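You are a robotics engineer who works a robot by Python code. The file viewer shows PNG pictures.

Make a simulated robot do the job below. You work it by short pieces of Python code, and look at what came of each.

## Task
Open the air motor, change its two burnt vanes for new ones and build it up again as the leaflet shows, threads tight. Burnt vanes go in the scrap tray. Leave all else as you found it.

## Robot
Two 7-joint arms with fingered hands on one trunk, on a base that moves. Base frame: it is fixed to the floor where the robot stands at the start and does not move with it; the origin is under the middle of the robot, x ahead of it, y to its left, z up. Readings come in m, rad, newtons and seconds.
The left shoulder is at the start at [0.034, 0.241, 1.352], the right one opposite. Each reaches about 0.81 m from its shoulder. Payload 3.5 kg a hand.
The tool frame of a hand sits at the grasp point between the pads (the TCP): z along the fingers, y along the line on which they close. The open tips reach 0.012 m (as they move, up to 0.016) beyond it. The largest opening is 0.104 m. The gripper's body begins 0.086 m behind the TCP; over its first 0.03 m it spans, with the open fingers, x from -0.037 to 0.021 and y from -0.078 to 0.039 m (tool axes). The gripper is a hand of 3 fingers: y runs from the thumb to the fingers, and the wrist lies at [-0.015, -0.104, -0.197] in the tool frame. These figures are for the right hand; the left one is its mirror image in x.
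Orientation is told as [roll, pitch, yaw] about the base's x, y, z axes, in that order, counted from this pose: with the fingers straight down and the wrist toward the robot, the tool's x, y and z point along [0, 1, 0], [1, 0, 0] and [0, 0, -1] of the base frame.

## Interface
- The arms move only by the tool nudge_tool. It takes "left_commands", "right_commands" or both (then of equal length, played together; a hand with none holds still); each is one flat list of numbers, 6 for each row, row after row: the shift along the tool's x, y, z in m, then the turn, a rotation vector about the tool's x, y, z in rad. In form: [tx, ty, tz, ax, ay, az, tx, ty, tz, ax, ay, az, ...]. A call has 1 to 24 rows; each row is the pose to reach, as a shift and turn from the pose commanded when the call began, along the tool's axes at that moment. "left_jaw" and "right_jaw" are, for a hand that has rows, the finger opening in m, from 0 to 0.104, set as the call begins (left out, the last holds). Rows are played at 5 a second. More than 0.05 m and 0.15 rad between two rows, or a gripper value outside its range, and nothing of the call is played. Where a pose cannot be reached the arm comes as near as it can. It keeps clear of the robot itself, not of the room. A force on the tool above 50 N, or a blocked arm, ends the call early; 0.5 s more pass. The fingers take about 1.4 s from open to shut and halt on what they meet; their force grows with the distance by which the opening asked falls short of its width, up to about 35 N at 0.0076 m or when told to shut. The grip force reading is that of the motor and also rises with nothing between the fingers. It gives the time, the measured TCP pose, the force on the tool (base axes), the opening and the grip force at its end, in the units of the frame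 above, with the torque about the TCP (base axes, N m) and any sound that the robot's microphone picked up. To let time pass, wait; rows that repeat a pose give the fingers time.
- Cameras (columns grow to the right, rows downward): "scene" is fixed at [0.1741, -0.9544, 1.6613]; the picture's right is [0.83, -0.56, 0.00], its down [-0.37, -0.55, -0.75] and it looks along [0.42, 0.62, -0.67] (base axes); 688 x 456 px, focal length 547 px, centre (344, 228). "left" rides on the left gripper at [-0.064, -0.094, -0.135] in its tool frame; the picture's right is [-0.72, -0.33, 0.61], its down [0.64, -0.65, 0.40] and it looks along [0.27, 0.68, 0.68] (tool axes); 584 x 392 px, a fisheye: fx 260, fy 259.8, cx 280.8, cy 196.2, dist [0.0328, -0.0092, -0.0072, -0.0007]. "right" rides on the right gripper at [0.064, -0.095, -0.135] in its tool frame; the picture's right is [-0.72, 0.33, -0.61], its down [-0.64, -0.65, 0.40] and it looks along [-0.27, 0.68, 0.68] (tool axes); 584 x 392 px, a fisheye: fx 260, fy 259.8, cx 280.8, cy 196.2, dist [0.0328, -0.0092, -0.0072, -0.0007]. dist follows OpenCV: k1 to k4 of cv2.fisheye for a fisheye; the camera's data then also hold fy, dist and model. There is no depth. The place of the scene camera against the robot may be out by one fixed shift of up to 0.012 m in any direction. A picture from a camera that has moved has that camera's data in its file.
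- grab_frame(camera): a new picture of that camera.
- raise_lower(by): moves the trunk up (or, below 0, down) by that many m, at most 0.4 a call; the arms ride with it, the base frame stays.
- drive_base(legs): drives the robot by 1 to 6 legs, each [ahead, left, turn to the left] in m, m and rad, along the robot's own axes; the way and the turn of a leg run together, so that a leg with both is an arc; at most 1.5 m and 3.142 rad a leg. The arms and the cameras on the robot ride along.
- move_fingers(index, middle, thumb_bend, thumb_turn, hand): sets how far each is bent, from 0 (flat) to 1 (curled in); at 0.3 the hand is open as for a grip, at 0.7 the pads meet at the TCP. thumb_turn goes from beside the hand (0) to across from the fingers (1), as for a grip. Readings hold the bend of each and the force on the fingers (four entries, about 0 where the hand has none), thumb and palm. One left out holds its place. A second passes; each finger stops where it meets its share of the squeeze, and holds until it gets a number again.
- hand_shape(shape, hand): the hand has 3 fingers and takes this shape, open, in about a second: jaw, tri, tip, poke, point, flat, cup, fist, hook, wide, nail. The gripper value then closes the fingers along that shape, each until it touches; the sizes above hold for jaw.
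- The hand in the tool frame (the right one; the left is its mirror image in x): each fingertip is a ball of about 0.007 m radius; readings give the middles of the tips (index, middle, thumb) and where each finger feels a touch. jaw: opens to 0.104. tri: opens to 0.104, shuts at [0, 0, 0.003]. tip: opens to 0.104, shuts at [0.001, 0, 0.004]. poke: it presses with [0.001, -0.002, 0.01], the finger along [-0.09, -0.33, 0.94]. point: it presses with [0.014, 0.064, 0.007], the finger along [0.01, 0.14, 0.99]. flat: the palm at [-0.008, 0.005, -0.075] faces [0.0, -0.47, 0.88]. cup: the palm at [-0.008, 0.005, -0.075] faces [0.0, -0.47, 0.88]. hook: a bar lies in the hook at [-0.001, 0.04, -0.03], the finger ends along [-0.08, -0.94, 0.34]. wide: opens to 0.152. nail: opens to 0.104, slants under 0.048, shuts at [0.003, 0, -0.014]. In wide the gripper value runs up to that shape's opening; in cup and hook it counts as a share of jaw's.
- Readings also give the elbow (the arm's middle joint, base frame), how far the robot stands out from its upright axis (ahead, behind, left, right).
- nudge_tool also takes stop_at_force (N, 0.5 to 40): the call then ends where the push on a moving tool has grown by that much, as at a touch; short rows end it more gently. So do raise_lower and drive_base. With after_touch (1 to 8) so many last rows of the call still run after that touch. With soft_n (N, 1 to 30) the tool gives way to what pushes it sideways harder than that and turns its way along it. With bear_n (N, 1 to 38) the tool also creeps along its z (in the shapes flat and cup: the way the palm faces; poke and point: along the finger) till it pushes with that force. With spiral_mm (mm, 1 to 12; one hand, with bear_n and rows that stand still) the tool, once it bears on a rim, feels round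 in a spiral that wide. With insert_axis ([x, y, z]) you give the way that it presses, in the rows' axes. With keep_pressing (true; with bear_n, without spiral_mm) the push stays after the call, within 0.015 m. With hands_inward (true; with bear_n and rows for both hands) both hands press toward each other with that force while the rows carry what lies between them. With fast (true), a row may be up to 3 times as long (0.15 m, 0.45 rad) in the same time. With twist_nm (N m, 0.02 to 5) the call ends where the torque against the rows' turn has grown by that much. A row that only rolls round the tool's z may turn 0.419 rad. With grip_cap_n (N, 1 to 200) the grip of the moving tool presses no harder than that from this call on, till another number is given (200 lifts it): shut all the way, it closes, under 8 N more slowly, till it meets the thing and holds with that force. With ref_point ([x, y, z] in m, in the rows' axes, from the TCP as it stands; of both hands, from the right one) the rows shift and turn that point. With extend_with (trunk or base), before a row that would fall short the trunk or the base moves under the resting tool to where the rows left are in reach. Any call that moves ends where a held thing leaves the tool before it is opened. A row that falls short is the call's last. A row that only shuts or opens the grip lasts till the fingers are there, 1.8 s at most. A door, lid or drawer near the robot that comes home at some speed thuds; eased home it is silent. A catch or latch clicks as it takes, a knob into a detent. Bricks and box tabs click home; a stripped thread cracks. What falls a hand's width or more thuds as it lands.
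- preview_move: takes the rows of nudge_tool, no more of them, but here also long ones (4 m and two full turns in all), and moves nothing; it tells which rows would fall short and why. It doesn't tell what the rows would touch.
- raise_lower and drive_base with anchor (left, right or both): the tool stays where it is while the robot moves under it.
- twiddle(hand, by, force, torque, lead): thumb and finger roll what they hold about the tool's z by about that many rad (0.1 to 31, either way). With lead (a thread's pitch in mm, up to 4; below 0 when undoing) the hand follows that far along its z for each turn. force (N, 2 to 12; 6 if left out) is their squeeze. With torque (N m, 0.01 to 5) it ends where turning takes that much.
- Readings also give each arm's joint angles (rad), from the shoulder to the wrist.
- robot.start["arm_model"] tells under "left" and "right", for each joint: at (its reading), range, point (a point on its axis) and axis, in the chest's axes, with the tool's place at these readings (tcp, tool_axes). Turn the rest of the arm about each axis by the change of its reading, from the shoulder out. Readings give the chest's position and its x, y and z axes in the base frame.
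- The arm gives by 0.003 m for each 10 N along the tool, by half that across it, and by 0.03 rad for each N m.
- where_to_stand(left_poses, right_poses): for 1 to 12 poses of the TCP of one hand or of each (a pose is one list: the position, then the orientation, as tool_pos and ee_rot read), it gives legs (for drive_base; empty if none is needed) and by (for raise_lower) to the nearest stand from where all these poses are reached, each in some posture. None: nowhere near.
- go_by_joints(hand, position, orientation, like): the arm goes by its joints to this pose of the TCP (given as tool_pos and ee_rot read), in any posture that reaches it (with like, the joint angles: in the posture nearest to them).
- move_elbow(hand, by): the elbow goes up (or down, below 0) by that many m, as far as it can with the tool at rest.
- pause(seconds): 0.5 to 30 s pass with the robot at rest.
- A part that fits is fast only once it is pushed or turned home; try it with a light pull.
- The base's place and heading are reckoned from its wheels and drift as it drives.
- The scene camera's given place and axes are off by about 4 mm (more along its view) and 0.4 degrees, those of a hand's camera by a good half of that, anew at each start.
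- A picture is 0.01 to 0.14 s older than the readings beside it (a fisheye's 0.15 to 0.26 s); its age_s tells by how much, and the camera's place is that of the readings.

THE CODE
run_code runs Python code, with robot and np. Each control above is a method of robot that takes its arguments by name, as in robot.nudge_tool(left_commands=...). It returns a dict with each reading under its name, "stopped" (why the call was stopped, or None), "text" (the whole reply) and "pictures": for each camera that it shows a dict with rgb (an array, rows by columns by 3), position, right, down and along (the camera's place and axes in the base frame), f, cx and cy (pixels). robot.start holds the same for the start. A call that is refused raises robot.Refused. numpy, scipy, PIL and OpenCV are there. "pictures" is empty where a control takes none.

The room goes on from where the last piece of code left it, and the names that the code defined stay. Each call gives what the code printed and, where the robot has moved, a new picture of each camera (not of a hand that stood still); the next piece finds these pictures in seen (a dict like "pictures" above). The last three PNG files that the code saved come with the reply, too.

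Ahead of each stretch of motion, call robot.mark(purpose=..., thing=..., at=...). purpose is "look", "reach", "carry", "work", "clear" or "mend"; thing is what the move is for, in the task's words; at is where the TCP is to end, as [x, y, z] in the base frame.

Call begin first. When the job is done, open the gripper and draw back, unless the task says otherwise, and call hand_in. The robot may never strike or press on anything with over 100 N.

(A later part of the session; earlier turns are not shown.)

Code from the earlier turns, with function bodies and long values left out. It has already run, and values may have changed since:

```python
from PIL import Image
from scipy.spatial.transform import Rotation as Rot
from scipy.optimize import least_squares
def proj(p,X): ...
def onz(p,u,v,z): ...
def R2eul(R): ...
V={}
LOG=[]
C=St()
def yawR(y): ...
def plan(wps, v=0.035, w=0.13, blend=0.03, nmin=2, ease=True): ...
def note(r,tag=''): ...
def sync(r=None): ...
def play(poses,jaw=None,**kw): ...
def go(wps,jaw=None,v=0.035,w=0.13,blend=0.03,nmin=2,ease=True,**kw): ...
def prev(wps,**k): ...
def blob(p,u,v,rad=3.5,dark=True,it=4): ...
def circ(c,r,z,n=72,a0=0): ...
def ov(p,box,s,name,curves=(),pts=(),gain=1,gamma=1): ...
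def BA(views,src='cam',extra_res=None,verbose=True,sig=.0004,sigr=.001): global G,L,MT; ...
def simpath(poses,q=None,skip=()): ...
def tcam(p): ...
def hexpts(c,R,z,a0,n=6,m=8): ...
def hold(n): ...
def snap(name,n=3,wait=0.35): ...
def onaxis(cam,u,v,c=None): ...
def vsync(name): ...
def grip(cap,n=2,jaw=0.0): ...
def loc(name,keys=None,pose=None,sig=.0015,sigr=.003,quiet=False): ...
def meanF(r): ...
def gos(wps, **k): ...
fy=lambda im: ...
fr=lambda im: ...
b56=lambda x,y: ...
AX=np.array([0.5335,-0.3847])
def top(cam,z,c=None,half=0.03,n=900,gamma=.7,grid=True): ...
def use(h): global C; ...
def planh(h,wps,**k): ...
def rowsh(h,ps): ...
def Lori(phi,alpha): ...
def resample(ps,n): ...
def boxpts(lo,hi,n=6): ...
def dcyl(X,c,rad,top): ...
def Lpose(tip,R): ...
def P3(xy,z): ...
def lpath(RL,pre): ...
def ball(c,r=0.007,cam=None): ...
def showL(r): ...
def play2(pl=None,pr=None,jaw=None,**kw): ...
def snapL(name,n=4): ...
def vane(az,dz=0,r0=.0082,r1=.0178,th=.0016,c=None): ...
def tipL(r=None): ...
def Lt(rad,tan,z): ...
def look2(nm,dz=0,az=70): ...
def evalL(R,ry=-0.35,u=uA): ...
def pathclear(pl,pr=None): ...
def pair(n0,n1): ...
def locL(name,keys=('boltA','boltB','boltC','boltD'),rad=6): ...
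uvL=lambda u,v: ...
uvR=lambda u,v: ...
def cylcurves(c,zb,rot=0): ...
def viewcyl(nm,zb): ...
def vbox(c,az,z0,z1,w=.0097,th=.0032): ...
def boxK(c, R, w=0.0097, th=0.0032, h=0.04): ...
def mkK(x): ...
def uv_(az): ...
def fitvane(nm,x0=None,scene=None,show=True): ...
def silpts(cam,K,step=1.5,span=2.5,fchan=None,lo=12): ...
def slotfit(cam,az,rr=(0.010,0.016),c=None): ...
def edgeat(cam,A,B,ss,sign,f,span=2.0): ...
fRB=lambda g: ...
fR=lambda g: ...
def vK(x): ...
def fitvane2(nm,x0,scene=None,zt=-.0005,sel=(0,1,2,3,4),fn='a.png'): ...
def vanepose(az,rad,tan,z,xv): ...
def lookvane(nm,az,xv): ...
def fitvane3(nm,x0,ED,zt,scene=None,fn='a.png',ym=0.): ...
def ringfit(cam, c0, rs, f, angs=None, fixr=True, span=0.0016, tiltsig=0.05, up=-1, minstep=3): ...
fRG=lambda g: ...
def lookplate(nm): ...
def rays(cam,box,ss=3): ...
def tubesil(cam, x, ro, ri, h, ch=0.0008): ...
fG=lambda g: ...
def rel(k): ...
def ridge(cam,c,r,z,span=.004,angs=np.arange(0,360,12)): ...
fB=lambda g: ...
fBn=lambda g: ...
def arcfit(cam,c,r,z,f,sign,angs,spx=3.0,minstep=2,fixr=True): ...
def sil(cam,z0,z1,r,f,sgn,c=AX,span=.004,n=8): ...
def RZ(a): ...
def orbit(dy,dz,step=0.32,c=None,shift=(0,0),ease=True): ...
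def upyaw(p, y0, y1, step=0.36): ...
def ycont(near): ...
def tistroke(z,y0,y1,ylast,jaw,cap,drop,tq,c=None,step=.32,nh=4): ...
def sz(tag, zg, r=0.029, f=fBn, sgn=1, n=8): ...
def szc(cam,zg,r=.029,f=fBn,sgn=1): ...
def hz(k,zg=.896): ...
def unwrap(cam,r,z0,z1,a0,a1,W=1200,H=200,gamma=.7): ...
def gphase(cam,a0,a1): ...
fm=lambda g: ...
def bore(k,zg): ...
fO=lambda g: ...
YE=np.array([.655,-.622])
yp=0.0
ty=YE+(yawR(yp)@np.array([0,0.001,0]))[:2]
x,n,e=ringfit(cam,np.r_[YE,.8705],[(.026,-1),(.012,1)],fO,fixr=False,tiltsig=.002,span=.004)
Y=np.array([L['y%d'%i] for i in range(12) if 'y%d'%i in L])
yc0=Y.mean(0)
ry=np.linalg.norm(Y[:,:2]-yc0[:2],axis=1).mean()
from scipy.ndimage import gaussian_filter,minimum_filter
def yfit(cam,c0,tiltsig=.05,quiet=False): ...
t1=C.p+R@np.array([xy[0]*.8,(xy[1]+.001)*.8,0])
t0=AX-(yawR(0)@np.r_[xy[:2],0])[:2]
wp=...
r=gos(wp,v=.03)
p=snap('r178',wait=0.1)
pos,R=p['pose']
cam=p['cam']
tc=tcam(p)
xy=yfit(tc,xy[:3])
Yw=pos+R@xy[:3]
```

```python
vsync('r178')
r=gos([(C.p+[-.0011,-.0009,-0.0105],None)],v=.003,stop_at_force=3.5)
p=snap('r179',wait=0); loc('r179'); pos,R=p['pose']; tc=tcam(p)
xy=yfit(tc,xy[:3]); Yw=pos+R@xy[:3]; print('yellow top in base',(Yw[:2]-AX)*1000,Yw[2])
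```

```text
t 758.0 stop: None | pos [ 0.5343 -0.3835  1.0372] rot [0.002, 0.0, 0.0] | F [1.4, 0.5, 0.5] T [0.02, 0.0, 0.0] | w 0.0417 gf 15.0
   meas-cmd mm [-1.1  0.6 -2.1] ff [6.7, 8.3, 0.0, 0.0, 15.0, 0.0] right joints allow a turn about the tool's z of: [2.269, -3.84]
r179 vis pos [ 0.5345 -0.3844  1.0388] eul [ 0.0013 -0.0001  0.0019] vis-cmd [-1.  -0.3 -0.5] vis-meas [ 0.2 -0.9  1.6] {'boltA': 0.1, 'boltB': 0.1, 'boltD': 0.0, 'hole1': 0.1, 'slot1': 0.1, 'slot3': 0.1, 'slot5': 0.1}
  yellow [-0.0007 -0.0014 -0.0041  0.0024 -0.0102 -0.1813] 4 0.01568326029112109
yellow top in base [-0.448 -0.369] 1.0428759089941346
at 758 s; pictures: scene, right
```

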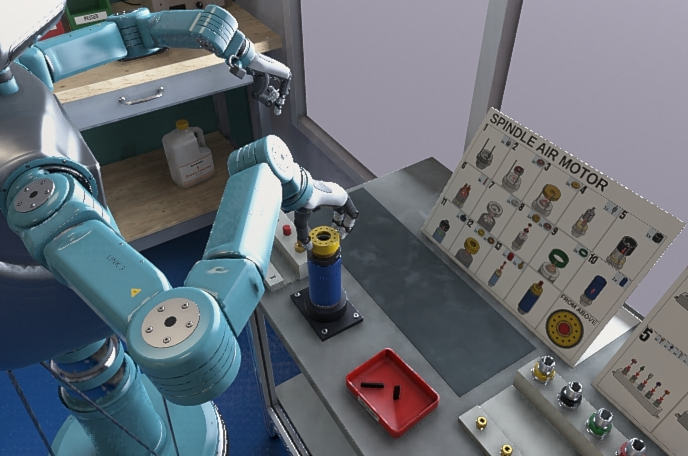

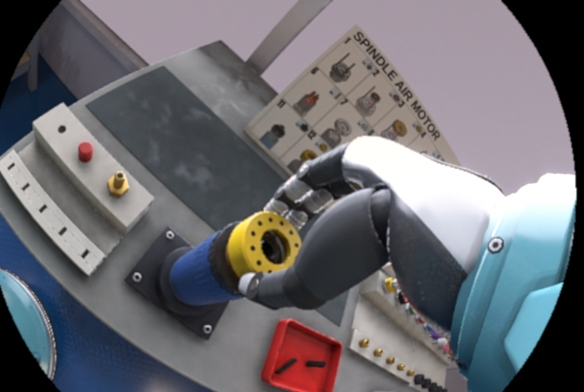

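```python
robot.mark(purpose='work',thing='yellow cap',at=[float(t0[0]),float(t0[1]),1.025])
r=go([(C.p+[.0007,.0004,-0.0015],None),(C.p+[.0007,.0004,-0.018],None)],v=.002,stop_at_force=4,ease=False,blend=0)
p=snap('r180',wait=0.1); loc('r180'); pos,R=p['pose']; tc=tcam(p); cam=p['cam']
xy=yfit(tc,xy[:3]); Yw=pos+R@xy[:3]; print('yellow top in base',(Yw[:2]-AX)*1000,Yw[2],r['right_fingertips'])
ov(cam,np.array((200,190,330,310)),7,'a.png',[circ(AX,.029,1.0105),circ(AX,.0115,1.0305),circ(AX,.026,1.029),circ(AX,.026,1.0105)],gamma=.6)
```

```text
t 760.0 stop: stopped in row 7 (right hand): the force on the tool changed by as much as was asked; the commanded pose now lies on the row's line, as far along as the tool got | pos [ 0.5348 -0.383   1.0297] rot [0.002, 0.0, 0.0] | F [-0.2, 0.4, 0.9] T [0.01, 0.01, 0.0] | w 0.0418 gf 14.4
   meas-cmd mm [0. 0. 0.] ff [6.6, 8.3, 0.0, 0.0, 15.3, 0.0] right joints allow a turn about the tool's z of: [2.269, -3.84] / stopped in row 7 (right hand): the force on the tool changed by as much as was asked; the commanded pose now lies on the row's line, as far along as the tool got
r180 vis pos [ 0.5351 -0.3837  1.0301] eul [0.0005 0.0003 0.0009] vis-cmd [ 0.3 -0.7  0.4] vis-meas [ 0.3 -0.7  0.4] {'boltA': 0.0, 'boltB': 0.1, 'boltD': 0.1, 'hole1': 0.0, 'slot1': 0.1, 'slot3': 0.1, 'slot5': 0.1}
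  yellow [-0.0007 -0.0013 -0.0035 -0.0143  0.025  -0.1946] 7 1.2225743658724777
yellow top in base [0.2963 0.3255] 1.0336153446310898 [[0.0098, 0.0258, 0.0037], [-0.0092, 0.0264, 0.0041], [-0.0002, -0.0323, 0.0028]]
at 760 s; pictures: scene, right, a.png
```

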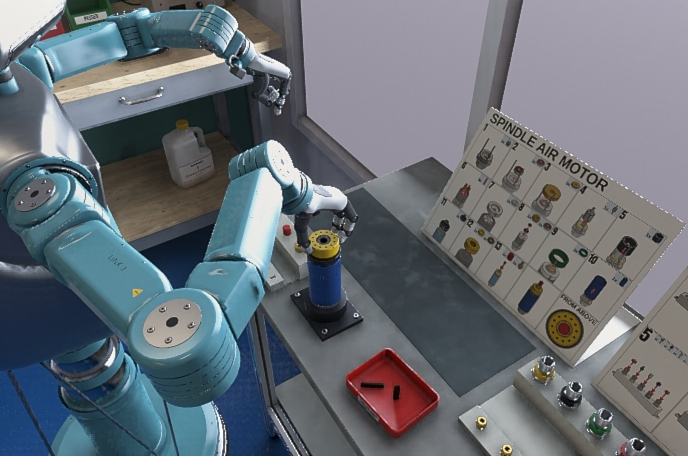

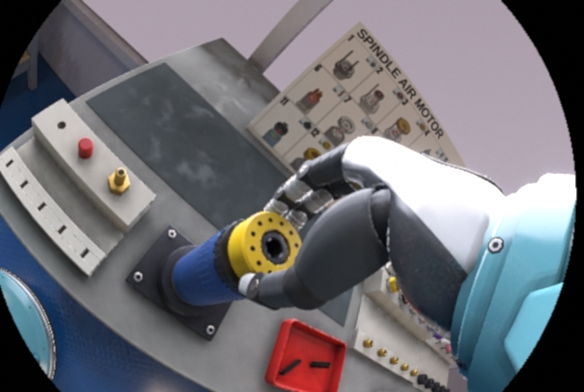

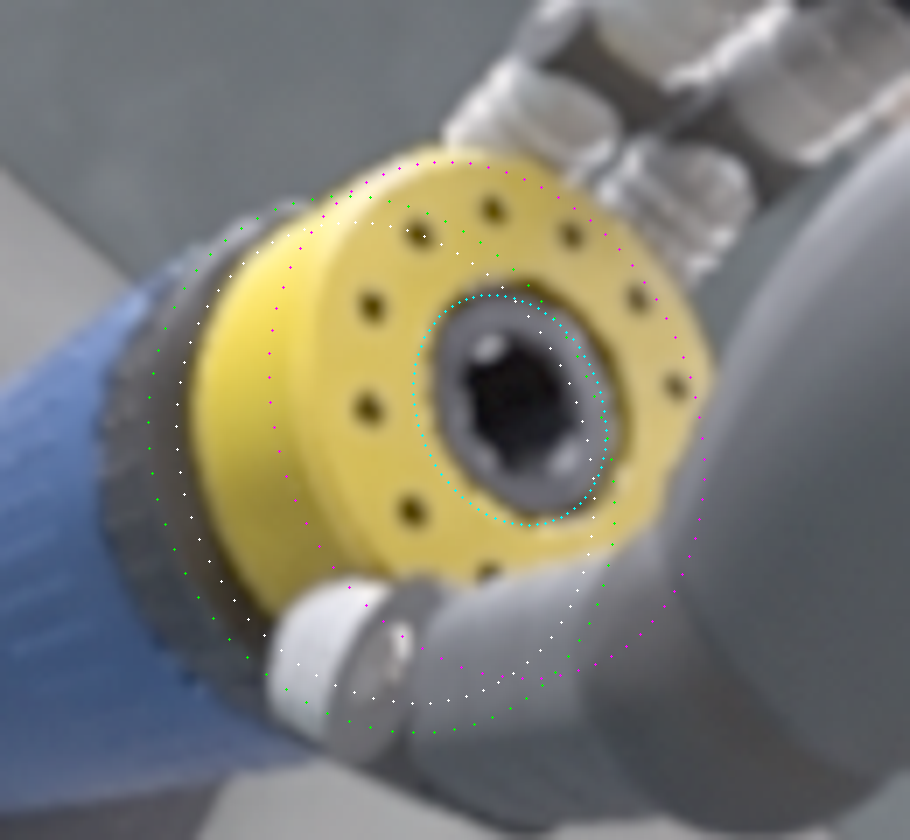

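```python
r=play(hold(9),jaw=0.0,grip_cap_n=22,bear_n=15); print(r['text'][-500:])
p=snap('r181',wait=0.1); loc('r181'); pos,R=p['pose']; tc=tcam(p); cam=p['cam']
xy=yfit(tc,np.array([-.0007,-.0016,-.005])); Yw=pos+R@xy[:3]; print('yellow top in base',(Yw[:2]-AX)*1000,Yw[2],r['right_fingertips'])
ov(cam,np.array((200,190,330,310)),7,'a.png',[circ(AX,.029,1.0105),circ(AX,.0115,1.0305),circ(AX,.026,1.029),circ(AX,.026,1.0105)],gamma=.6)
```

```text
t 761.9 stop: None | pos [ 0.5351 -0.3828  1.0242] rot [0.0, -0.006, 0.002] | F [-5.3, 0.8, 14.0] T [0.01, 0.1, 0.02] | w 0.0404 gf 21.5
   meas-cmd mm [0. 0. 0.] ff [9.1, 11.1, 0.0, 0.1, 24.2, 0.1] right joints allow a turn about the tool's z of: [1.92, -3.84] / heard: snap
.0086, 0.0217, 0.0027], [0.0006, -0.028, 0.0024]]
right_joint angles: [1.988, 1.482, -1.765, 2.377, 1.124, -1.216, 0.981]
right_elbow: [0.2352, -0.5987, 1.2046]
right joints allow a turn about the tool's z of: [1.92, -3.84]
trunk travel left (down, up): [-0.293, 0.461]
robot x, y, heading: [0.1145, -0.0637, -0.001]
stands out: [0.589, 0.24, 0.396, 0.603]
chest position: [0.1596, -0.0602, 1.1985]
chest axes: [[0.9912, 0.001, -0.1322], [-0.0011, 1.0, -0.0007], [0.1322, 0.0008, 0.9912]]
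heard: snap
r181 vis pos [ 0.5358 -0.3833  1.0242] eul [ 0.0002 -0.0065  0.0026] vis-cmd [ 0.7 -0.5 -0. ] vis-meas [ 0.7 -0.5 -0. ] {'boltA': 0.1, 'boltB': 0.1, 'boltD': 0.0, 'hole1': 0.1, 'slot3': 0.0, 'slot5': 0.0}
  yellow [ 0.0021  0.0011  0.0011  0.0744  0.3934 -0.4006] 5 0.7528887981447815
yellow top in base [3.4046 3.4857] 1.0230973330370394 [[0.008, 0.0253, 0.0042], [-0.0101, 0.0253, 0.0033], [0.0002, -0.032, 0.0033]]
at 762 s; pictures: scene, right, a.png
```

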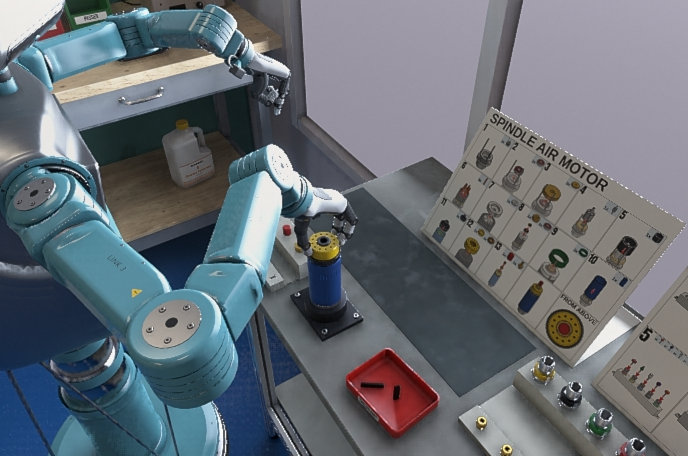

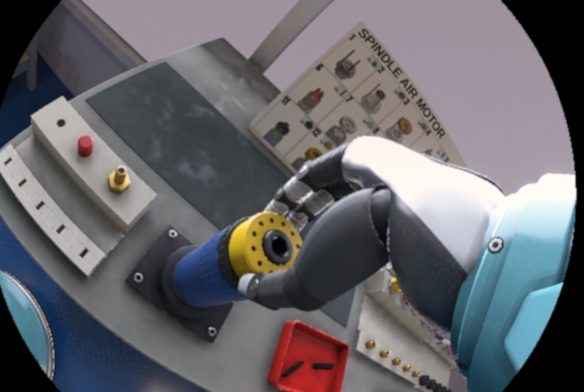

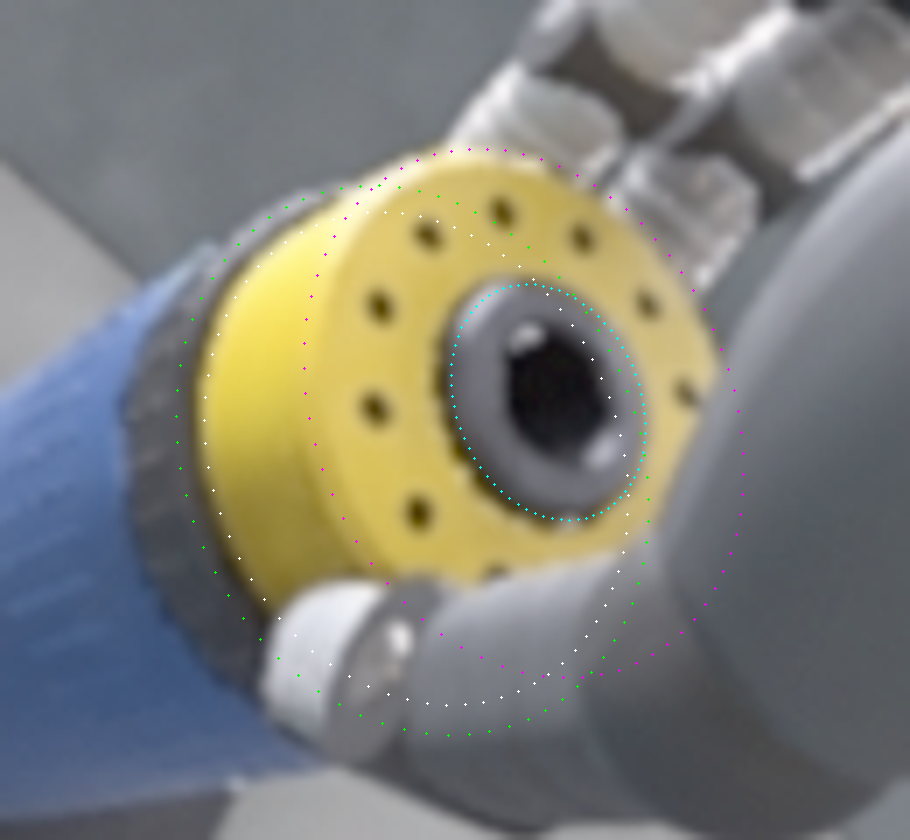

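```python
r=robot.pause(seconds=0.5); note(r); sync(r); print(r['right_tool_pos'],meanF(r))
F0=meanF(r)[2]
r=go([(C.p+[0,0,0.003+max(0,F0)*.0003],None)],v=.001,stop_at_force=float(np.clip(F0+3.5,2,20)),ease=False)
p=snap('r182',wait=0.1); loc('r182'); pos,R=p['pose']; cam=p['cam']
ov(cam,np.array((200,190,330,310)),7,'a.png',[circ(AX,.029,1.0105),circ(AX,.0115,1.0305),circ(AX,.026,1.029),circ(AX,.026,1.0105)],gamma=.6)
```

```text
[0.5351, -0.3828, 1.0242] [-3.43  0.69 14.12]
t 764.2 stop: None | pos [ 0.535  -0.384   1.0246] rot [0.002, -0.003, -0.003] | F [-3.1, 1.7, 3.0] T [-0.03, -0.02, -0.05] | w 0.0398 gf 22.2
   meas-cmd mm [-0.1 -1.2 -6.8] ff [9.1, 10.7, 0.0, 0.1, 23.2, 0.0] right joints allow a turn about the tool's z of: [1.92, -3.84]
r182 vis pos [ 0.5354 -0.3834  1.0247] eul [ 0.0015 -0.0032  0.0007] vis-cmd [ 0.3 -0.6 -6.7] vis-meas [0.4 0.6 0.1] {'boltA': 0.1, 'boltB': 0.1, 'boltD': 0.1, 'hole1': 0.1, 'slot3': 0.1, 'slot5': 0.1}
at 764 s; pictures: scene, a.png
```

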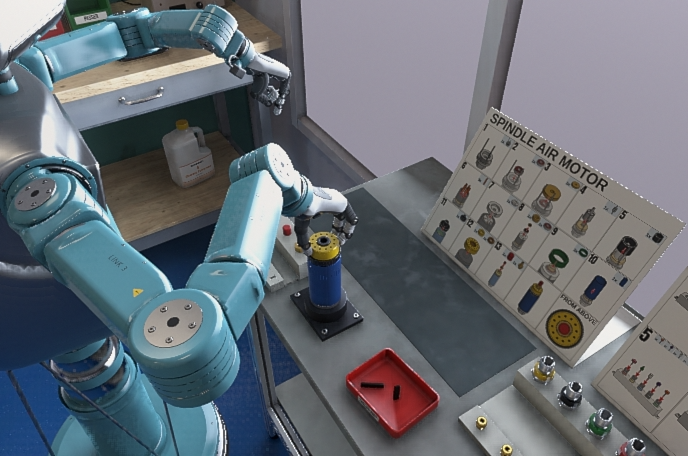

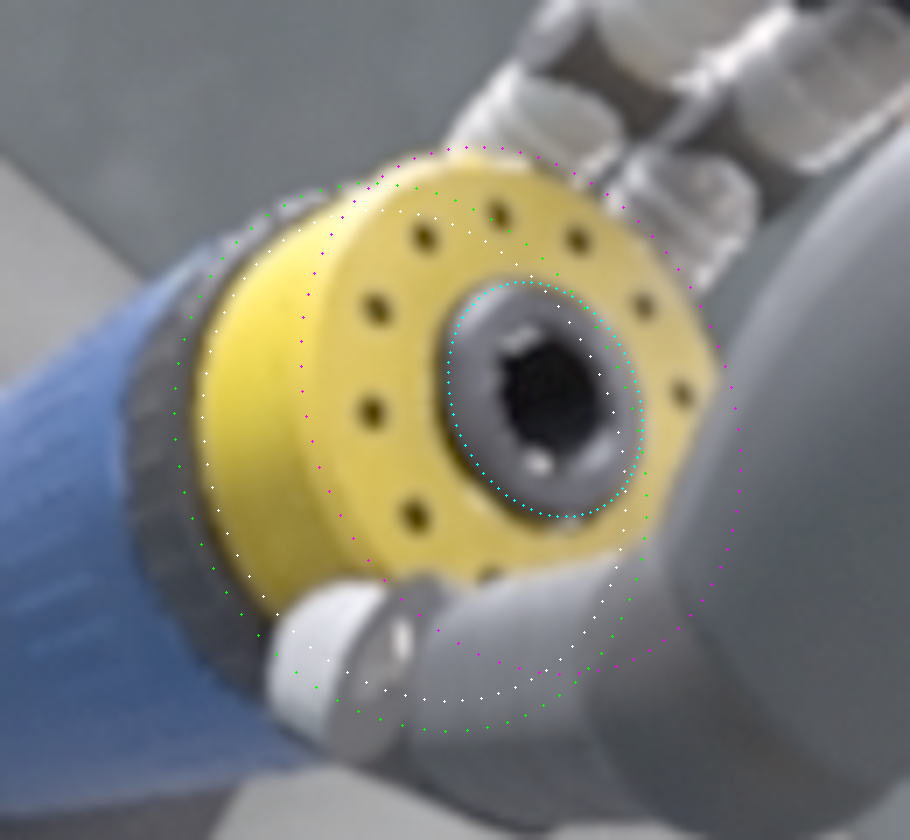

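```python
r=go([(C.p+[0,0,0.0042],None)],v=.001,stop_at_force=6.5,ease=False)
p=snap('r183',wait=0.1); loc('r183'); pos,R=p['pose']; cam=p['cam']
ov(cam,np.array((200,190,330,310)),7,'a.png',[circ(AX,.029,1.0105),circ(AX,.0115,1.0305),circ(AX,.026,1.029),circ(AX,.026,1.0105)],gamma=.6)
```

```text
t 766.1 stop: stopped in row 5 (right hand): the force on the tool changed by as much as was asked; the commanded pose now lies on the row's line, as far along as the tool got | pos [ 0.5353 -0.3838  1.0243] rot [0.002, -0.003, -0.003] | F [0.2, 1.1, -1.8] T [0.01, -0.03, -0.07] | w 0.0386 gf 22.4
   meas-cmd mm [0. 0. 0.] ff [10.0, 11.3, 0.1, 0.0, 21.3, 0.1] right joints allow a turn about the tool's z of: [1.92, -3.84] / stopped in row 5 (right hand): the force on the tool changed by as much as was asked; the commanded pose now lies on the row's line, as far along as the tool got
r183 vis pos [ 0.5349 -0.3836  1.0253] eul [ 0.0017 -0.0024  0.0001] vis-cmd [-0.4  0.2  1. ] vis-meas [-0.4  0.2  1. ] {'boltA': 0.0, 'boltB': 0.1, 'boltD': 0.0, 'hole1': 0.0, 'slot3': 0.1, 'slot5': 0.0}
at 766 s; pictures: scene, a.png
```

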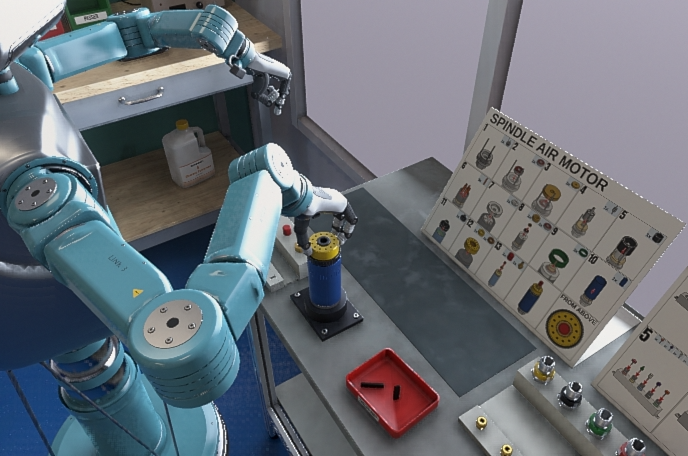

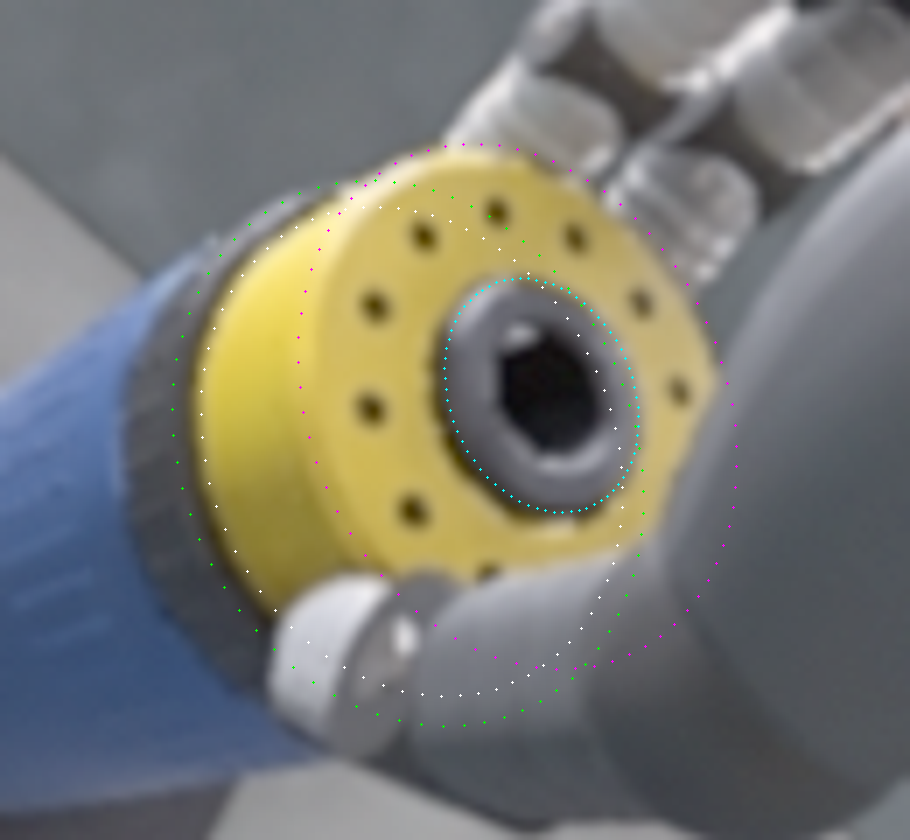

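```python
for i,(t,p,R,d) in enumerate(LOG[:22]):
    print(i,t,p.round(4),round(R2eul(R)[2],2),d['right_grip_width'],d['right_grasp_force'],d['right_contact_force'],d['right_ft_torque'],d.get('right_shape'),d['right_fingertips'])
print({k:L[k] for k in L if k.startswith('hole')})
NC=np.array([.5594,-.2508])
ims=[]
for k in ['r127','r135','r154','r166','r160','r125']:
    if 'cam' not in V[k]: loc(k,quiet=True)
    ims.append(np.array(top(V[k]['cam'],.904,c=NC,half=.025,n=500)))
Image.fromarray(np.vstack([np.hstack(ims[:3]),np.hstack(ims[3:])])).save('a.png')
```

```text
0  [ 0.531 -0.379  1.11 ] 0.0 0.0363 0.0 [0.3, 0.2, -0.1] [-0.01, -0.02, 0.01] tip [[0.0004, 0.0261, 0.004], [-0.0089, -0.0042, -0.0473], [0.0002, -0.0276, 0.0025]]
1  [ 0.5345 -0.3835  1.0635] 0.0 0.0363 0.2 [-0.9, -0.8, 0.5] [-0.02, 0.01, -0.02] tip [[0.0004, 0.0261, 0.004], [-0.0089, -0.0042, -0.0473], [0.0002, -0.0276, 0.0025]]
2  [ 0.5352 -0.3843  1.062 ] 0.0 0.0108 15.0 [-0.2, 2.1, 1.9] [0.0, -0.02, -0.03] tip [[-0.0002, 0.0126, 0.0038], [-0.0085, -0.0026, -0.0569], [0.0012, -0.0145, 0.0035]]
3  [ 0.5352 -0.3843  1.092 ] 0.0 0.0085 6.9 [-0.1, 0.6, -0.4] [-0.01, 0.01, -0.03] tip [[0.0008, 0.0107, 0.005], [-0.0088, -0.0019, -0.0588], [-0.0002, -0.015, 0.0033]]
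4  [ 0.561 -0.19   0.911] 0.3 0.0103 7.3 [1.1, 0.7, 0.7] [0.0, -0.02, 0.01] tip [[0.0012, 0.0101, 0.004], [-0.0088, -0.0019, -0.0588], [0.0013, -0.0148, 0.0034]]
5  [ 0.5607 -0.191   0.9044] 0.3 0.0104 7.8 [1.0, -1.2, 1.1] [-0.05, 0.02, -0.02] tip [[0.0012, 0.0101, 0.004], [-0.0088, -0.0019, -0.0588], [0.0013, -0.0148, 0.0034]]
6  [ 0.5607 -0.191   0.9294] 0.3 0.0411 0.1 [-0.4, -0.2, 0.2] [0.0, -0.02, -0.02] tip [[-0.0003, 0.0264, 0.0039], [-0.009, -0.0031, -0.0476], [-0.0003, -0.028, 0.0032]]
7  [ 0.5332 -0.3841  1.052 ] 0.49 0.0416 0.1 [-0.2, -0.7, 0.2] [-0.01, 0.0, -0.01] tip [[-0.0003, 0.0264, 0.0039], [-0.009, -0.0031, -0.0476], [-0.0003, -0.028, 0.0032]]
8  [ 0.533  -0.3843  1.042 ] 0.49 0.0349 0.1 [0.3, 0.0, 0.4] [0.01, 0.03, -0.01] tip [[0.0, 0.0223, 0.0042], [-0.0099, -0.0039, -0.0473], [0.0005, -0.0242, 0.0029]]
9  [ 0.533  -0.3843  1.042 ] 0.49 0.0245 10.3 [-0.8, -0.5, 0.8] [-0.01, 0.0, -0.01] tip [[-0.0002, 0.0158, 0.0034], [-0.0081, -0.0044, -0.0515], [-0.0001, -0.0166, 0.0019]]
10  [ 0.5334 -0.384   1.041 ] 0.66 0.0191 24.3 [-0.7, -0.6, 0.0] [-0.03, 0.01, -0.07] tip [[0.0001, 0.0152, 0.0026], [-0.0083, -0.0028, -0.0574], [0.0014, -0.0153, 0.003]]
11  [ 0.5334 -0.384   1.041 ] 1.26 0.0157 35.2 [-4.4, 0.2, -0.1] [0.05, 0.02, 0.01] tip [[0.0031, 0.0111, 0.0028], [-0.0083, -0.0031, -0.059], [-0.0097, -0.014, 0.0009]]
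12 tw [ 0.5337 -0.3847  1.0436] 1.29 0.0285 0.1 [0.3, -0.1, 0.1] [-0.01, -0.02, -0.02] tip [[-0.0002, 0.0223, 0.0039], [-0.0096, -0.0036, -0.0465], [0.0007, -0.022, 0.0035]]
13 tw [ 0.5331 -0.3846  1.0475] -2.89 0.025 0.0 [-0.3, 0.1, -0.2] [-0.02, 0.07, -0.01] tip [[0.0003, 0.0194, 0.0038], [-0.0096, -0.0036, -0.0465], [0.0, -0.0212, 0.0031]]
14 tw [ 0.5329 -0.3865  1.0533] -2.89 0.0159 6.2 [-0.6, 0.5, -1.1] [-0.02, 0.0, -0.01] tip [[0.0001, 0.0144, 0.0034], [-0.0091, -0.0028, -0.0588], [0.0002, -0.0171, 0.0034]]
15  [ 0.5329 -0.3865  1.0753] -2.89 0.0148 10.0 [-1.0, -0.5, -0.2] [-0.03, -0.03, 0.03] tip [[0.0001, 0.0144, 0.0034], [-0.0091, -0.0028, -0.0588], [-0.0003, -0.0163, 0.0028]]
16  [ 0.5593 -0.2504  0.9156] 0.5 0.0148 9.8 [-0.5, -0.4, -0.4] [0.02, 0.0, 0.0] tip [[0.0001, 0.0144, 0.0034], [-0.0091, -0.0028, -0.0588], [-0.0003, -0.0163, 0.0028]]
17  [ 0.5593 -0.2504  0.9116] 0.5 0.0148 10.1 [0.6, 0.3, -1.2] [0.03, 0.01, 0.02] tip [[0.0001, 0.0144, 0.0034], [-0.0091, -0.0028, -0.0588], [-0.0003, -0.0163, 0.0028]]
18  [ 0.5604 -0.2505  0.9041] 0.5 0.0152 10.4 [-0.8, -1.5, 0.9] [-0.02, 0.0, 0.03] tip [[0.0001, 0.0144, 0.0034], [-0.0091, -0.0028, -0.0588], [0.0001, -0.0171, 0.0032]]
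19  [ 0.5603 -0.2506  0.9041] 0.5 0.0152 9.7 [0.1, 1.0, 1.1] [-0.01, 0.01, -0.01] tip [[0.0001, 0.0144, 0.0034], [-0.0091, -0.0028, -0.0588], [0.0001, -0.0171, 0.0032]]
20  [ 0.5594 -0.2508  0.944 ] 0.51 0.04 0.0 [-0.2, 0.3, -0.8] [0.0, -0.01, 0.0] tip [[-0.0003, 0.028, 0.0039], [-0.0091, -0.0048, -0.047], [-0.0002, -0.0279, 0.0029]]
21  [ 0.5332 -0.3847  1.06  ] 0.3 0.04 0.1 [0.8, 0.2, 0.1] [-0.01, -0.02, -0.02] tip [[-0.0003, 0.028, 0.0039], [-0.0091, -0.0048, -0.047], [-0.0002, -0.0279, 0.0029]]
{'hole1': array([ 0.5631, -0.1452,  0.8905]), 'hole2': array([ 0.559 , -0.2502,  0.8905])}
at 766 s; pictures: a.png
```

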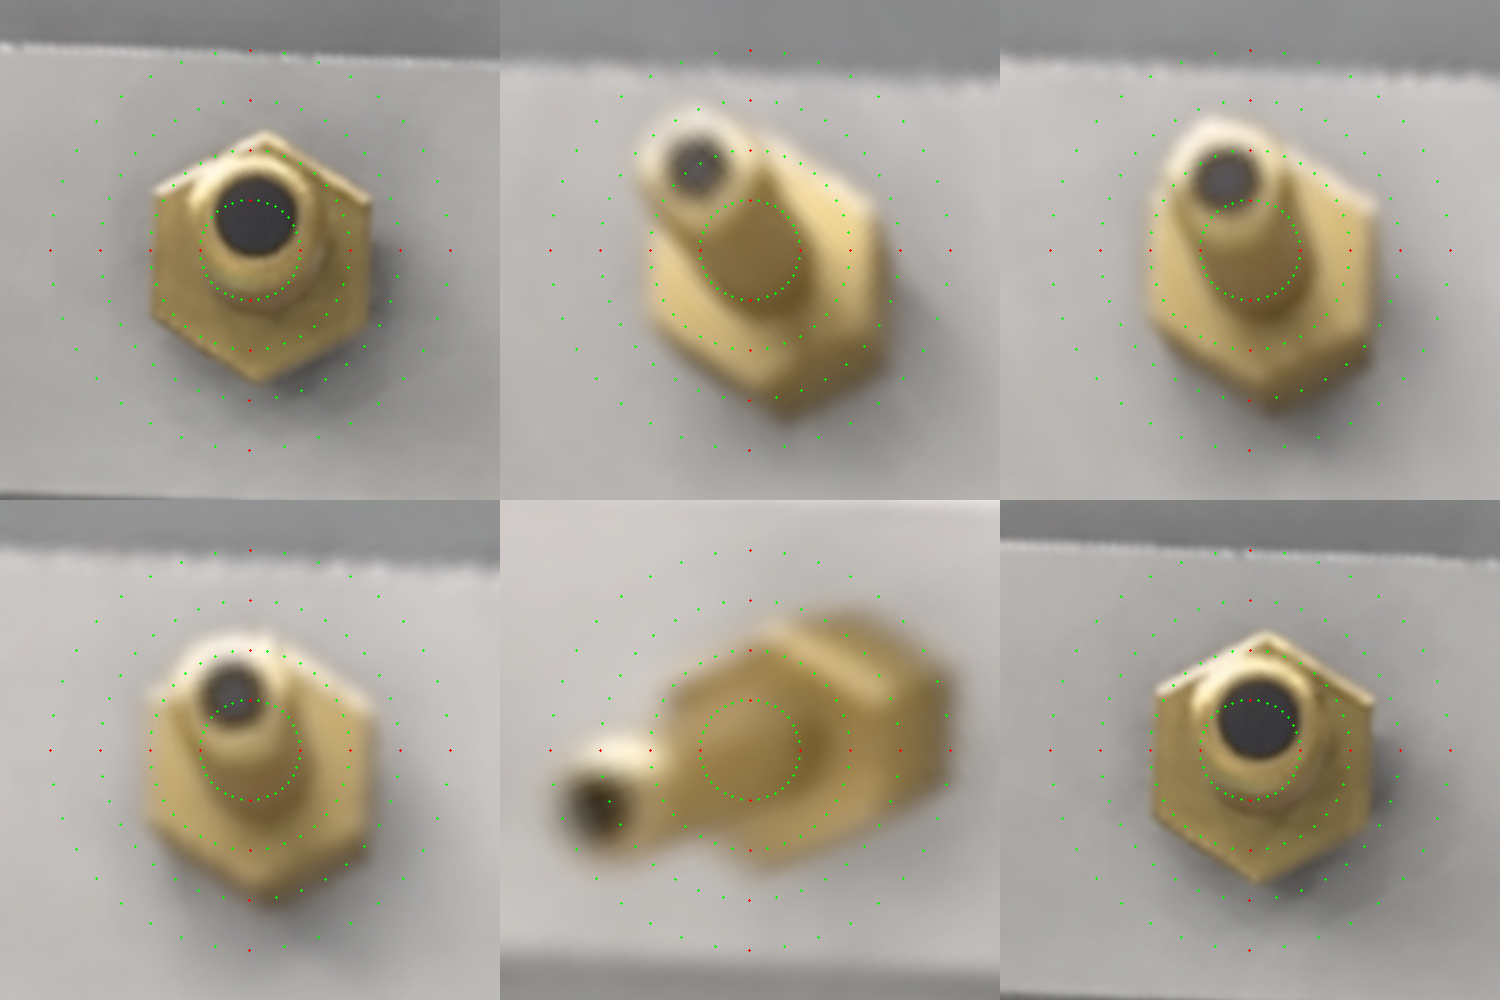

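```python
print([ (i,LOG[i][3].get('time')) for i in range(10,16)])
obs=[]
for k in ['r135','r154','r166','r160','r143','r174','r171']:
    cam=V[k]['cam']; u=blob(V[k],*proj(cam,np.array([.5588,-.2512,.923])),3); obs.append((cam,u)); 
s=least_squares(lambda X:np.concatenate([proj(c,X)-u[:2] for c,u in obs]),[.5588,-.2512,.923],x_scale=.001); print(s.x,np.abs(s.fun).max())
NC=s.x[:2].copy(); NT=s.x[2]
for yp in (-0.557,0.49):
    wp=[(P3(AX,1.056),0),(P3(AX*.5+NC*.5,1.045),yp*.6),(P3(NC,.98),yp),(P3(NC,.90),yp),(P3(NC,.96),yp),(P3(AX*.3+NC*.7,1.05),yp+.9),(P3(AX,1.07),3.3),(P3(AX,1.045),3.3)]
    print(yp,simpath(plan(wp[:4])[7:])[1:],simpath(plan(wp)[7:-12])[1:]); r=prev(wp)
```

```text
[(10, None), (11, None), (12, None), (13, None), (14, None), (15, None)]
[ 0.5585 -0.2514  0.9223] 0.19777524567518867
-0.557 (np.float64(6.78797151763532e-05), (np.float64(0.072), 'motor', 10)) (np.float64(7.223678993312697e-05), (np.float64(0.064), 'motor', 13))
42 rows: every row is in reach
right fingertips at the last pose, as now bent (base frame): [[0.509, -0.399, 1.043], [0.505, -0.381, 1.043], [0.565, -0.38, 1.044]]
0.49 (np.float64(1.2610337911546081e-05), (np.float64(0.024), 'motor', 8)) (np.float64(1.3475476687815078e-05), (np.float64(0.036), 'motor', 8))
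34 rows: every row is in reach
right fingertips at the last pose, as now bent (base frame): [[0.509, -0.399, 1.043], [0.505, -0.381, 1.043], [0.565, -0.38, 1.044]]
at 766 s; pictures: scene
```

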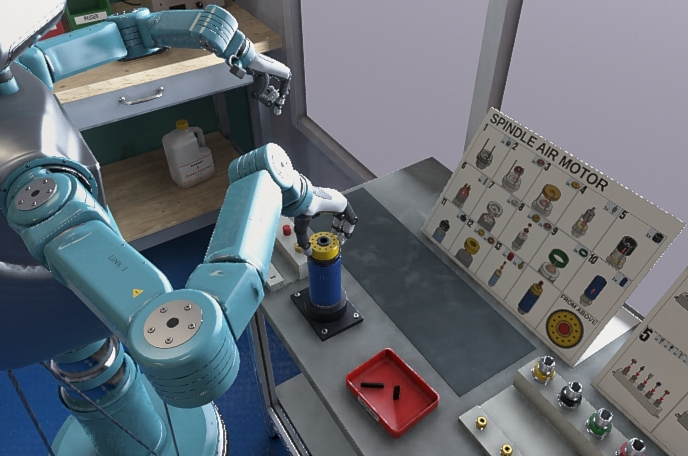

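```python
for i in (10,11,12,13,14):
    t=LOG[i][3]['text']; print(i,t[:200].replace('\n',' | '),'...',t[t.find('chest axes'):][110:].replace('\n',' | '))
```

```text
10 t: 24.9 | left_tool_pos: [0.6406, -0.0719, 1.0544] | left_ee_rot: [0.0, 0.001, 0.002] | left_contact_force: [0.2, -0.1, -0.4] | left_ft_torque: [0.0, 0.01, 0.01] | left_grip_width: 0.1038 | left_grasp_force: 0.1 |  ... d): the torque grew by the amount asked; the commanded pose is now the measured one
11 t: 28.6 | left_tool_pos: [0.6401, -0.0718, 1.0546] | left_ee_rot: [0.0, 0.001, 0.002] | left_contact_force: [0.3, -0.7, 0.0] | left_ft_torque: [0.02, -0.01, -0.03] | left_grip_width: 0.1038 | left_grasp_force: 0. ... 
12 t: 64.2 | left_tool_pos: [0.6405, -0.0718, 1.0543] | left_ee_rot: [0.0, 0.001, 0.002] | left_contact_force: [-0.2, -0.9, 0.4] | left_mean force: [-0.13, 0.07, 0.03] | left_ft_torque: [-0.03, -0.02, 0.03] | left_g ... kes: 4
13 t: 139.5 | left_tool_pos: [0.6405, -0.0718, 1.0543] | left_ee_rot: [0.0, 0.001, 0.002] | left_contact_force: [0.0, -0.6, 0.2] | left_mean force: [-0.07, 0.06, -0.17] | left_ft_torque: [-0.03, -0.01, 0.03] | left_ ... okes: 7
14 t: 156.7 | left_tool_pos: [0.6406, -0.0718, 1.0543] | left_ee_rot: [0.0, 0.001, 0.002] | left_contact_force: [-0.3, -0.7, -0.2] | left_ft_torque: [-0.01, 0.01, -0.01] | left_grip_width: 0.1038 | left_grasp_force: ... rokes: 2 | stopped: it has come off its thread and is still held
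at 766 s; pictures: none, as the robot has not moved
```

```python
robot.mark(purpose='clear',thing='yellow cap',at=[float(AX[0]),float(AX[1]),1.057])
ps=hold(3)+plan([(P3(AX+[.001,0],1.045),0),(P3(AX+[.002,.006],1.058),-0.05)],v=.02,blend=.015)
r=play(ps,jaw=0.07,grip_cap_n=10)
yp=-0.557; tn=NC+(yawR(yp)@np.array([0,0.0005,0]))[:2]
robot.mark(purpose='reach',thing='brass nipple',at=[float(tn[0]),float(tn[1]),0.901])
r=robot.hand_shape(shape='tip',hand='right'); note(r)
p=snap('r184',wait=0.0,n=4); loc('r184')
xy=yfit(p['cam'],np.r_[AX,1.029]); print(bore('r184',1.0305))
wp=[(P3(AX*.5+tn*.5,1.045),yp*.6),(P3(tn-[.002,.008],.98),yp),(P3(tn,.932),yp)]
r=gos(wp,jaw=0.04)
p=snap('r185',wait=0); loc('r185'); pos,R=p['pose']; cam=p['cam']
print('nipple in tool',R.T@(P3(NC,.9015)-pos))
ov(cam,np.array((215,205,305,295)),9,'a.png',[hexpts(NC,.0125,.9015,np.radians(-2)),circ(NC,.0035,NT)],gamma=.8)
ov(V['r184']['cam'],np.array((170,200,310,340)),6,'b.png',[circ(AX,.029,1.0105),circ(AX,.0115,1.0305),circ(AX,.026,1.029),circ(AX,.006,1.0305)],gamma=.6)
```

```text
t 768.8 stop: None | pos [ 0.5364 -0.3815  1.0599] rot [-0.004, 0.002, -0.043] | F [-0.4, 0.3, 0.3] T [0.02, 0.0, -0.03] | w 0.0704 gf 0.1
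   meas-cmd mm [ 0.9 -2.8  1.9] ff [0.1, 0.0, 0.1, 0.0, 0.0, 0.1] right joints allow a turn about the tool's z of: [2.269, -3.84]
r184 vis pos [ 0.5368 -0.381   1.0593] eul [-0.0034  0.0017 -0.0421] vis-cmd [ 1.3 -2.3  1.3] vis-meas [ 0.4  0.5 -0.3] {'boltA': 0.1, 'boltB': 0.1, 'boltD': 0.0, 'hole1': 0.0, 'slot1': 0.0, 'slot3': 0.0, 'slot5': 0.0}
  yellow [ 0.533  -0.3844  1.0299  0.0019  0.0032  0.1716] 12 0.045052313881078006
[1.0311 0.0003]
t 772.7 stop: None | pos [ 0.5576 -0.2522  0.9314] rot [-0.007, 0.002, -0.549] | F [0.4, 0.5, 0.2] T [-0.01, -0.01, 0.02] | w 0.0389 gf 0.1
   meas-cmd mm [-1.3 -0.5 -0.6] ff [0.0, 0.1, 0.0, 0.0, 0.0, 0.0] right joints allow a turn about the tool's z of: [1.047, -1.396]
r185 vis pos [ 0.5574 -0.2517  0.9333] eul [-0.0071  0.0025 -0.5511] vis-cmd [-1.5  0.   1.3] vis-meas [-0.2  0.5  1.9] {'boltA': 0.1, 'hole1': 0.2, 'slot1': 0.2, 'slot3': 0.1, 'slot5': 0.1}
nipple in tool [0.001  0.0009 0.0318]
at 773 s; pictures: scene, right, a.png, b.png
```

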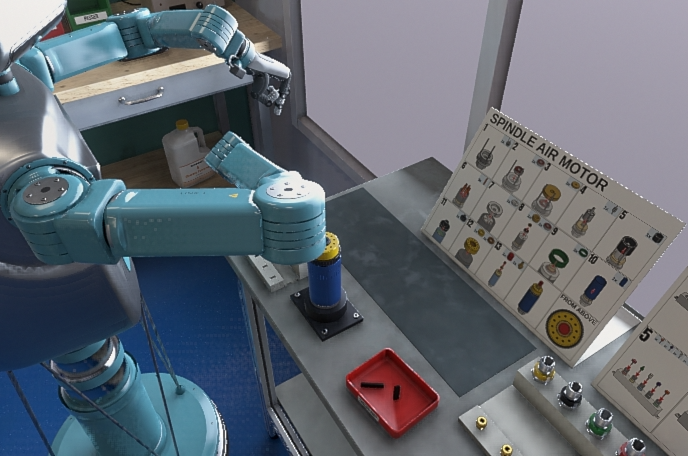

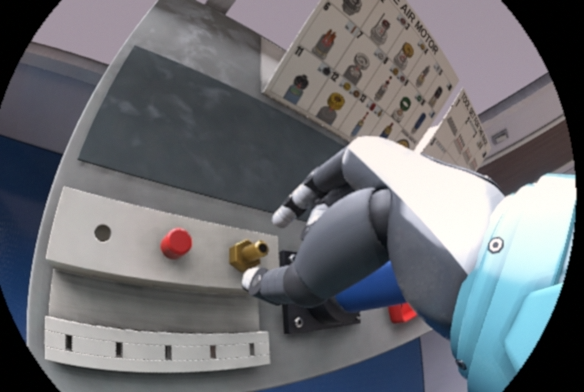

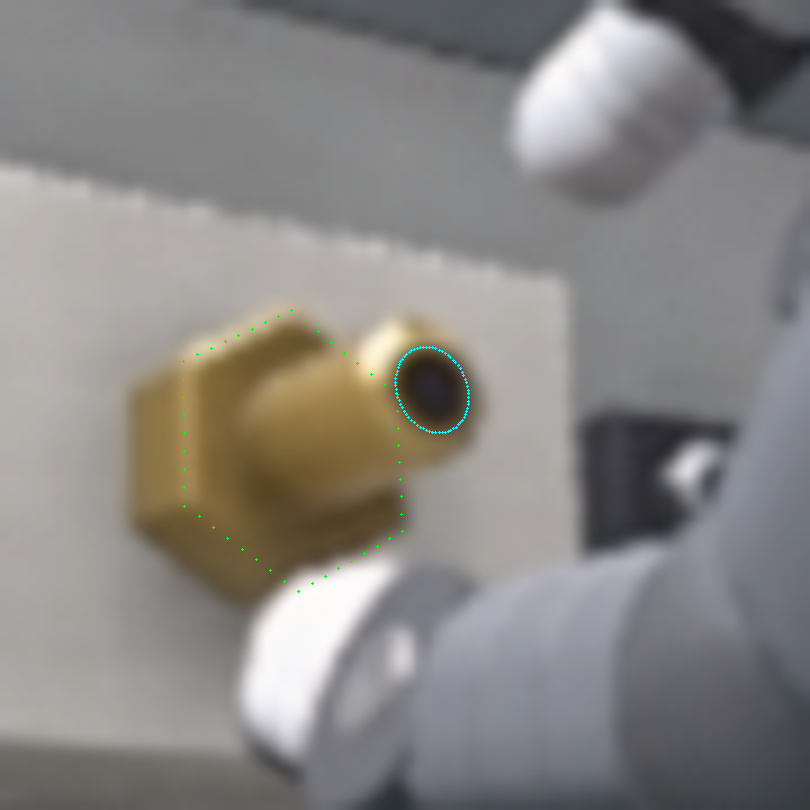

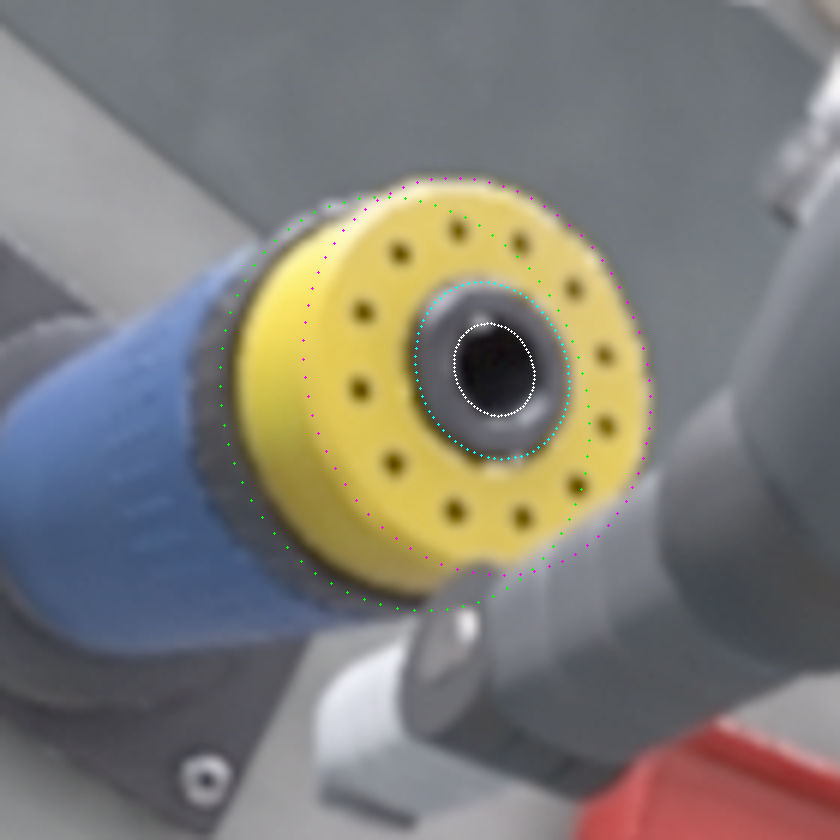

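```python
def yz(k):
    cam=V[k]['cam']
    try: x=yfit(cam,np.r_[AX,1.029],tiltsig=.005,quiet=True)
    except Exception as e: return None
    u=proj(cam,x[:3]); return x[:3].round(4),np.round(onaxis(cam,*u),4)
for k in V:
    if 'cam' in V[k] and k[0]=='r' and (int(''.join(ch for ch in k[1:] if ch.isdigit()) or 0)<=26 or k in('r184','r183')) and np.linalg.norm(V[k]['pose'][0][:2]-AX)<.03:
        print(k,V[k]['pose'][0],round(R2eul(V[k]['pose'][1])[2],2),yz(k),bore(k,1.031))
```

```text
r2 [ 0.5321 -0.3801  1.1077] -0.0 (array([ 0.5328, -0.3845,  1.0298]), array([ 1.0286, -0.0002])) [ 1.043 -0.003]
r3 [ 0.5339 -0.3836  1.062 ] 0.0 (array([ 0.5326, -0.3843,  1.0303]), array([ 1.0288, -0.0002])) [ 1.0447 -0.0027]
r4 [ 0.5341 -0.3826  1.0612] 0.0 (array([ 0.5323, -0.3842,  1.0306]), array([ 1.0288, -0.0002])) [ 1.0162 -0.0017]
r5 [ 0.5348 -0.3846  1.09  ] 0.0 (array([ 0.5328, -0.3844,  1.0298]), array([ 1.0286, -0.0001])) [ 1.0396 -0.0013]
r9 [ 0.5333 -0.3835  1.0518] 0.49 (array([ 0.5379, -0.3837,  1.0243]), array([1.0301, 0.0014])) [1.044  0.0001]
r10 [ 0.5325 -0.3842  1.0407] 0.49 (array([ 0.5299, -0.3851,  1.0334]), array([ 1.0289, -0.0008])) [ 1.0418 -0.0003]
r11 [ 0.5335 -0.385   1.041 ] 0.66 (array([ 0.5332, -0.3841,  1.0289]), array([1.0285, 0.0006])) [1.0418 0.0005]
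r12 [ 0.5288 -0.383   1.0404] 1.26 (array([ 0.532 , -0.3851,  1.0304]), array([1.0287, 0.0005])) [ 1.04   -0.0007]
r13 [ 0.5334 -0.3845  1.0434] 1.29 (array([ 0.5331, -0.3846,  1.0291]), array([1.0288, 0.0003])) [1.0431 0.0006]
r14 [ 0.5322 -0.3846  1.0475] -2.89 None [1.0205 0.0067]
r15 [ 0.5326 -0.3852  1.0529] -2.89 (array([ 0.525 , -0.3723,  1.0016]), array([ 1.0204, -0.0077])) [1.0233 0.0057]
r16 [ 0.532  -0.3857  1.0748] -2.89 (array([ 0.5334, -0.3849,  1.0295]), array([1.0295, 0.0002])) [ 1.0306 -0.0004]
r22 [ 0.5336 -0.3844  1.0598] 0.3 (array([ 0.5328, -0.3846,  1.0296]), array([ 1.0286, -0.0001])) [ 1.0315 -0.0003]
r23 [ 0.5339 -0.3856  1.0238] 0.3 (array([ 0.5326, -0.3845,  1.0299]), array([ 1.0288, -0.0001])) [ 1.0311 -0.0004]
r24 [ 0.5324 -0.3848  1.0578] 0.3 (array([ 0.5338, -0.3839,  1.0291]), array([1.0292, 0.0009])) [1.0296 0.0042]
r183 [ 0.5349 -0.3836  1.0253] 0.0 (array([ 0.533 , -0.3846,  1.0295]), array([ 1.0289, -0.0002])) [1.0311 0.0001]
r184 [ 0.5368 -0.381   1.0593] -0.04 (array([ 0.5331, -0.3844,  1.0298]), array([ 1.0291, -0.    ])) [1.0311 0.0003]
at 773 s; pictures: none, as the robot has not moved
```

```python
vsync('r185')
t1=C.p+yawR(yp)@np.array([.0008,.001,0]); t1[2]=.9025
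r=gos([(t1,yp)],v=.011,jaw=0.034)
p=snap('r186',wait=0); loc('r186'); pos,R=p['pose']; cam=p['cam']
u=blob(p,*proj(cam,np.r_[NC,NT]),4); X=onz(cam,*u,NT); print('nipple in tool',R.T@(P3(NC,.9015)-pos),R.T@(X-pos),r['right_fingertips'])
ov(cam,np.array((235,195,325,285)),9,'a.png',[hexpts(NC,.0125,.9015,np.radians(-2)),circ(NC,.0035,NT)],gamma=.8)
```

```text
t 774.1 stop: None | pos [ 0.5602 -0.2517  0.9035] rot [0.004, 0.001, -0.559] | F [0.1, -0.8, 2.0] T [-0.05, -0.03, -0.01] | w 0.0366 gf 0.0
   meas-cmd mm [ 1.5 -0.2  1. ] ff [2.2, 0.0, 0.0, 0.0, 0.2, 0.0] right joints allow a turn about the tool's z of: [1.047, -1.396]
r186 vis pos [ 0.5593 -0.252   0.9035] eul [ 0.0042  0.0008 -0.5576] vis-cmd [ 0.6 -0.5  1. ] vis-meas [-0.9 -0.3  0. ] {'boltA': 0.1, 'hole1': 0.1, 'slot1': 0.1, 'slot3': 0.3, 'slot5': 0.3}
nipple in tool [ 0.0001 -0.001   0.002 ] [-0.0002 -0.0008 -0.0188] [[0.0002, 0.0244, 0.0042], [-0.0088, -0.0042, -0.0474], [0.0005, -0.025, 0.0031]]
at 774 s; pictures: scene, right, a.png
```

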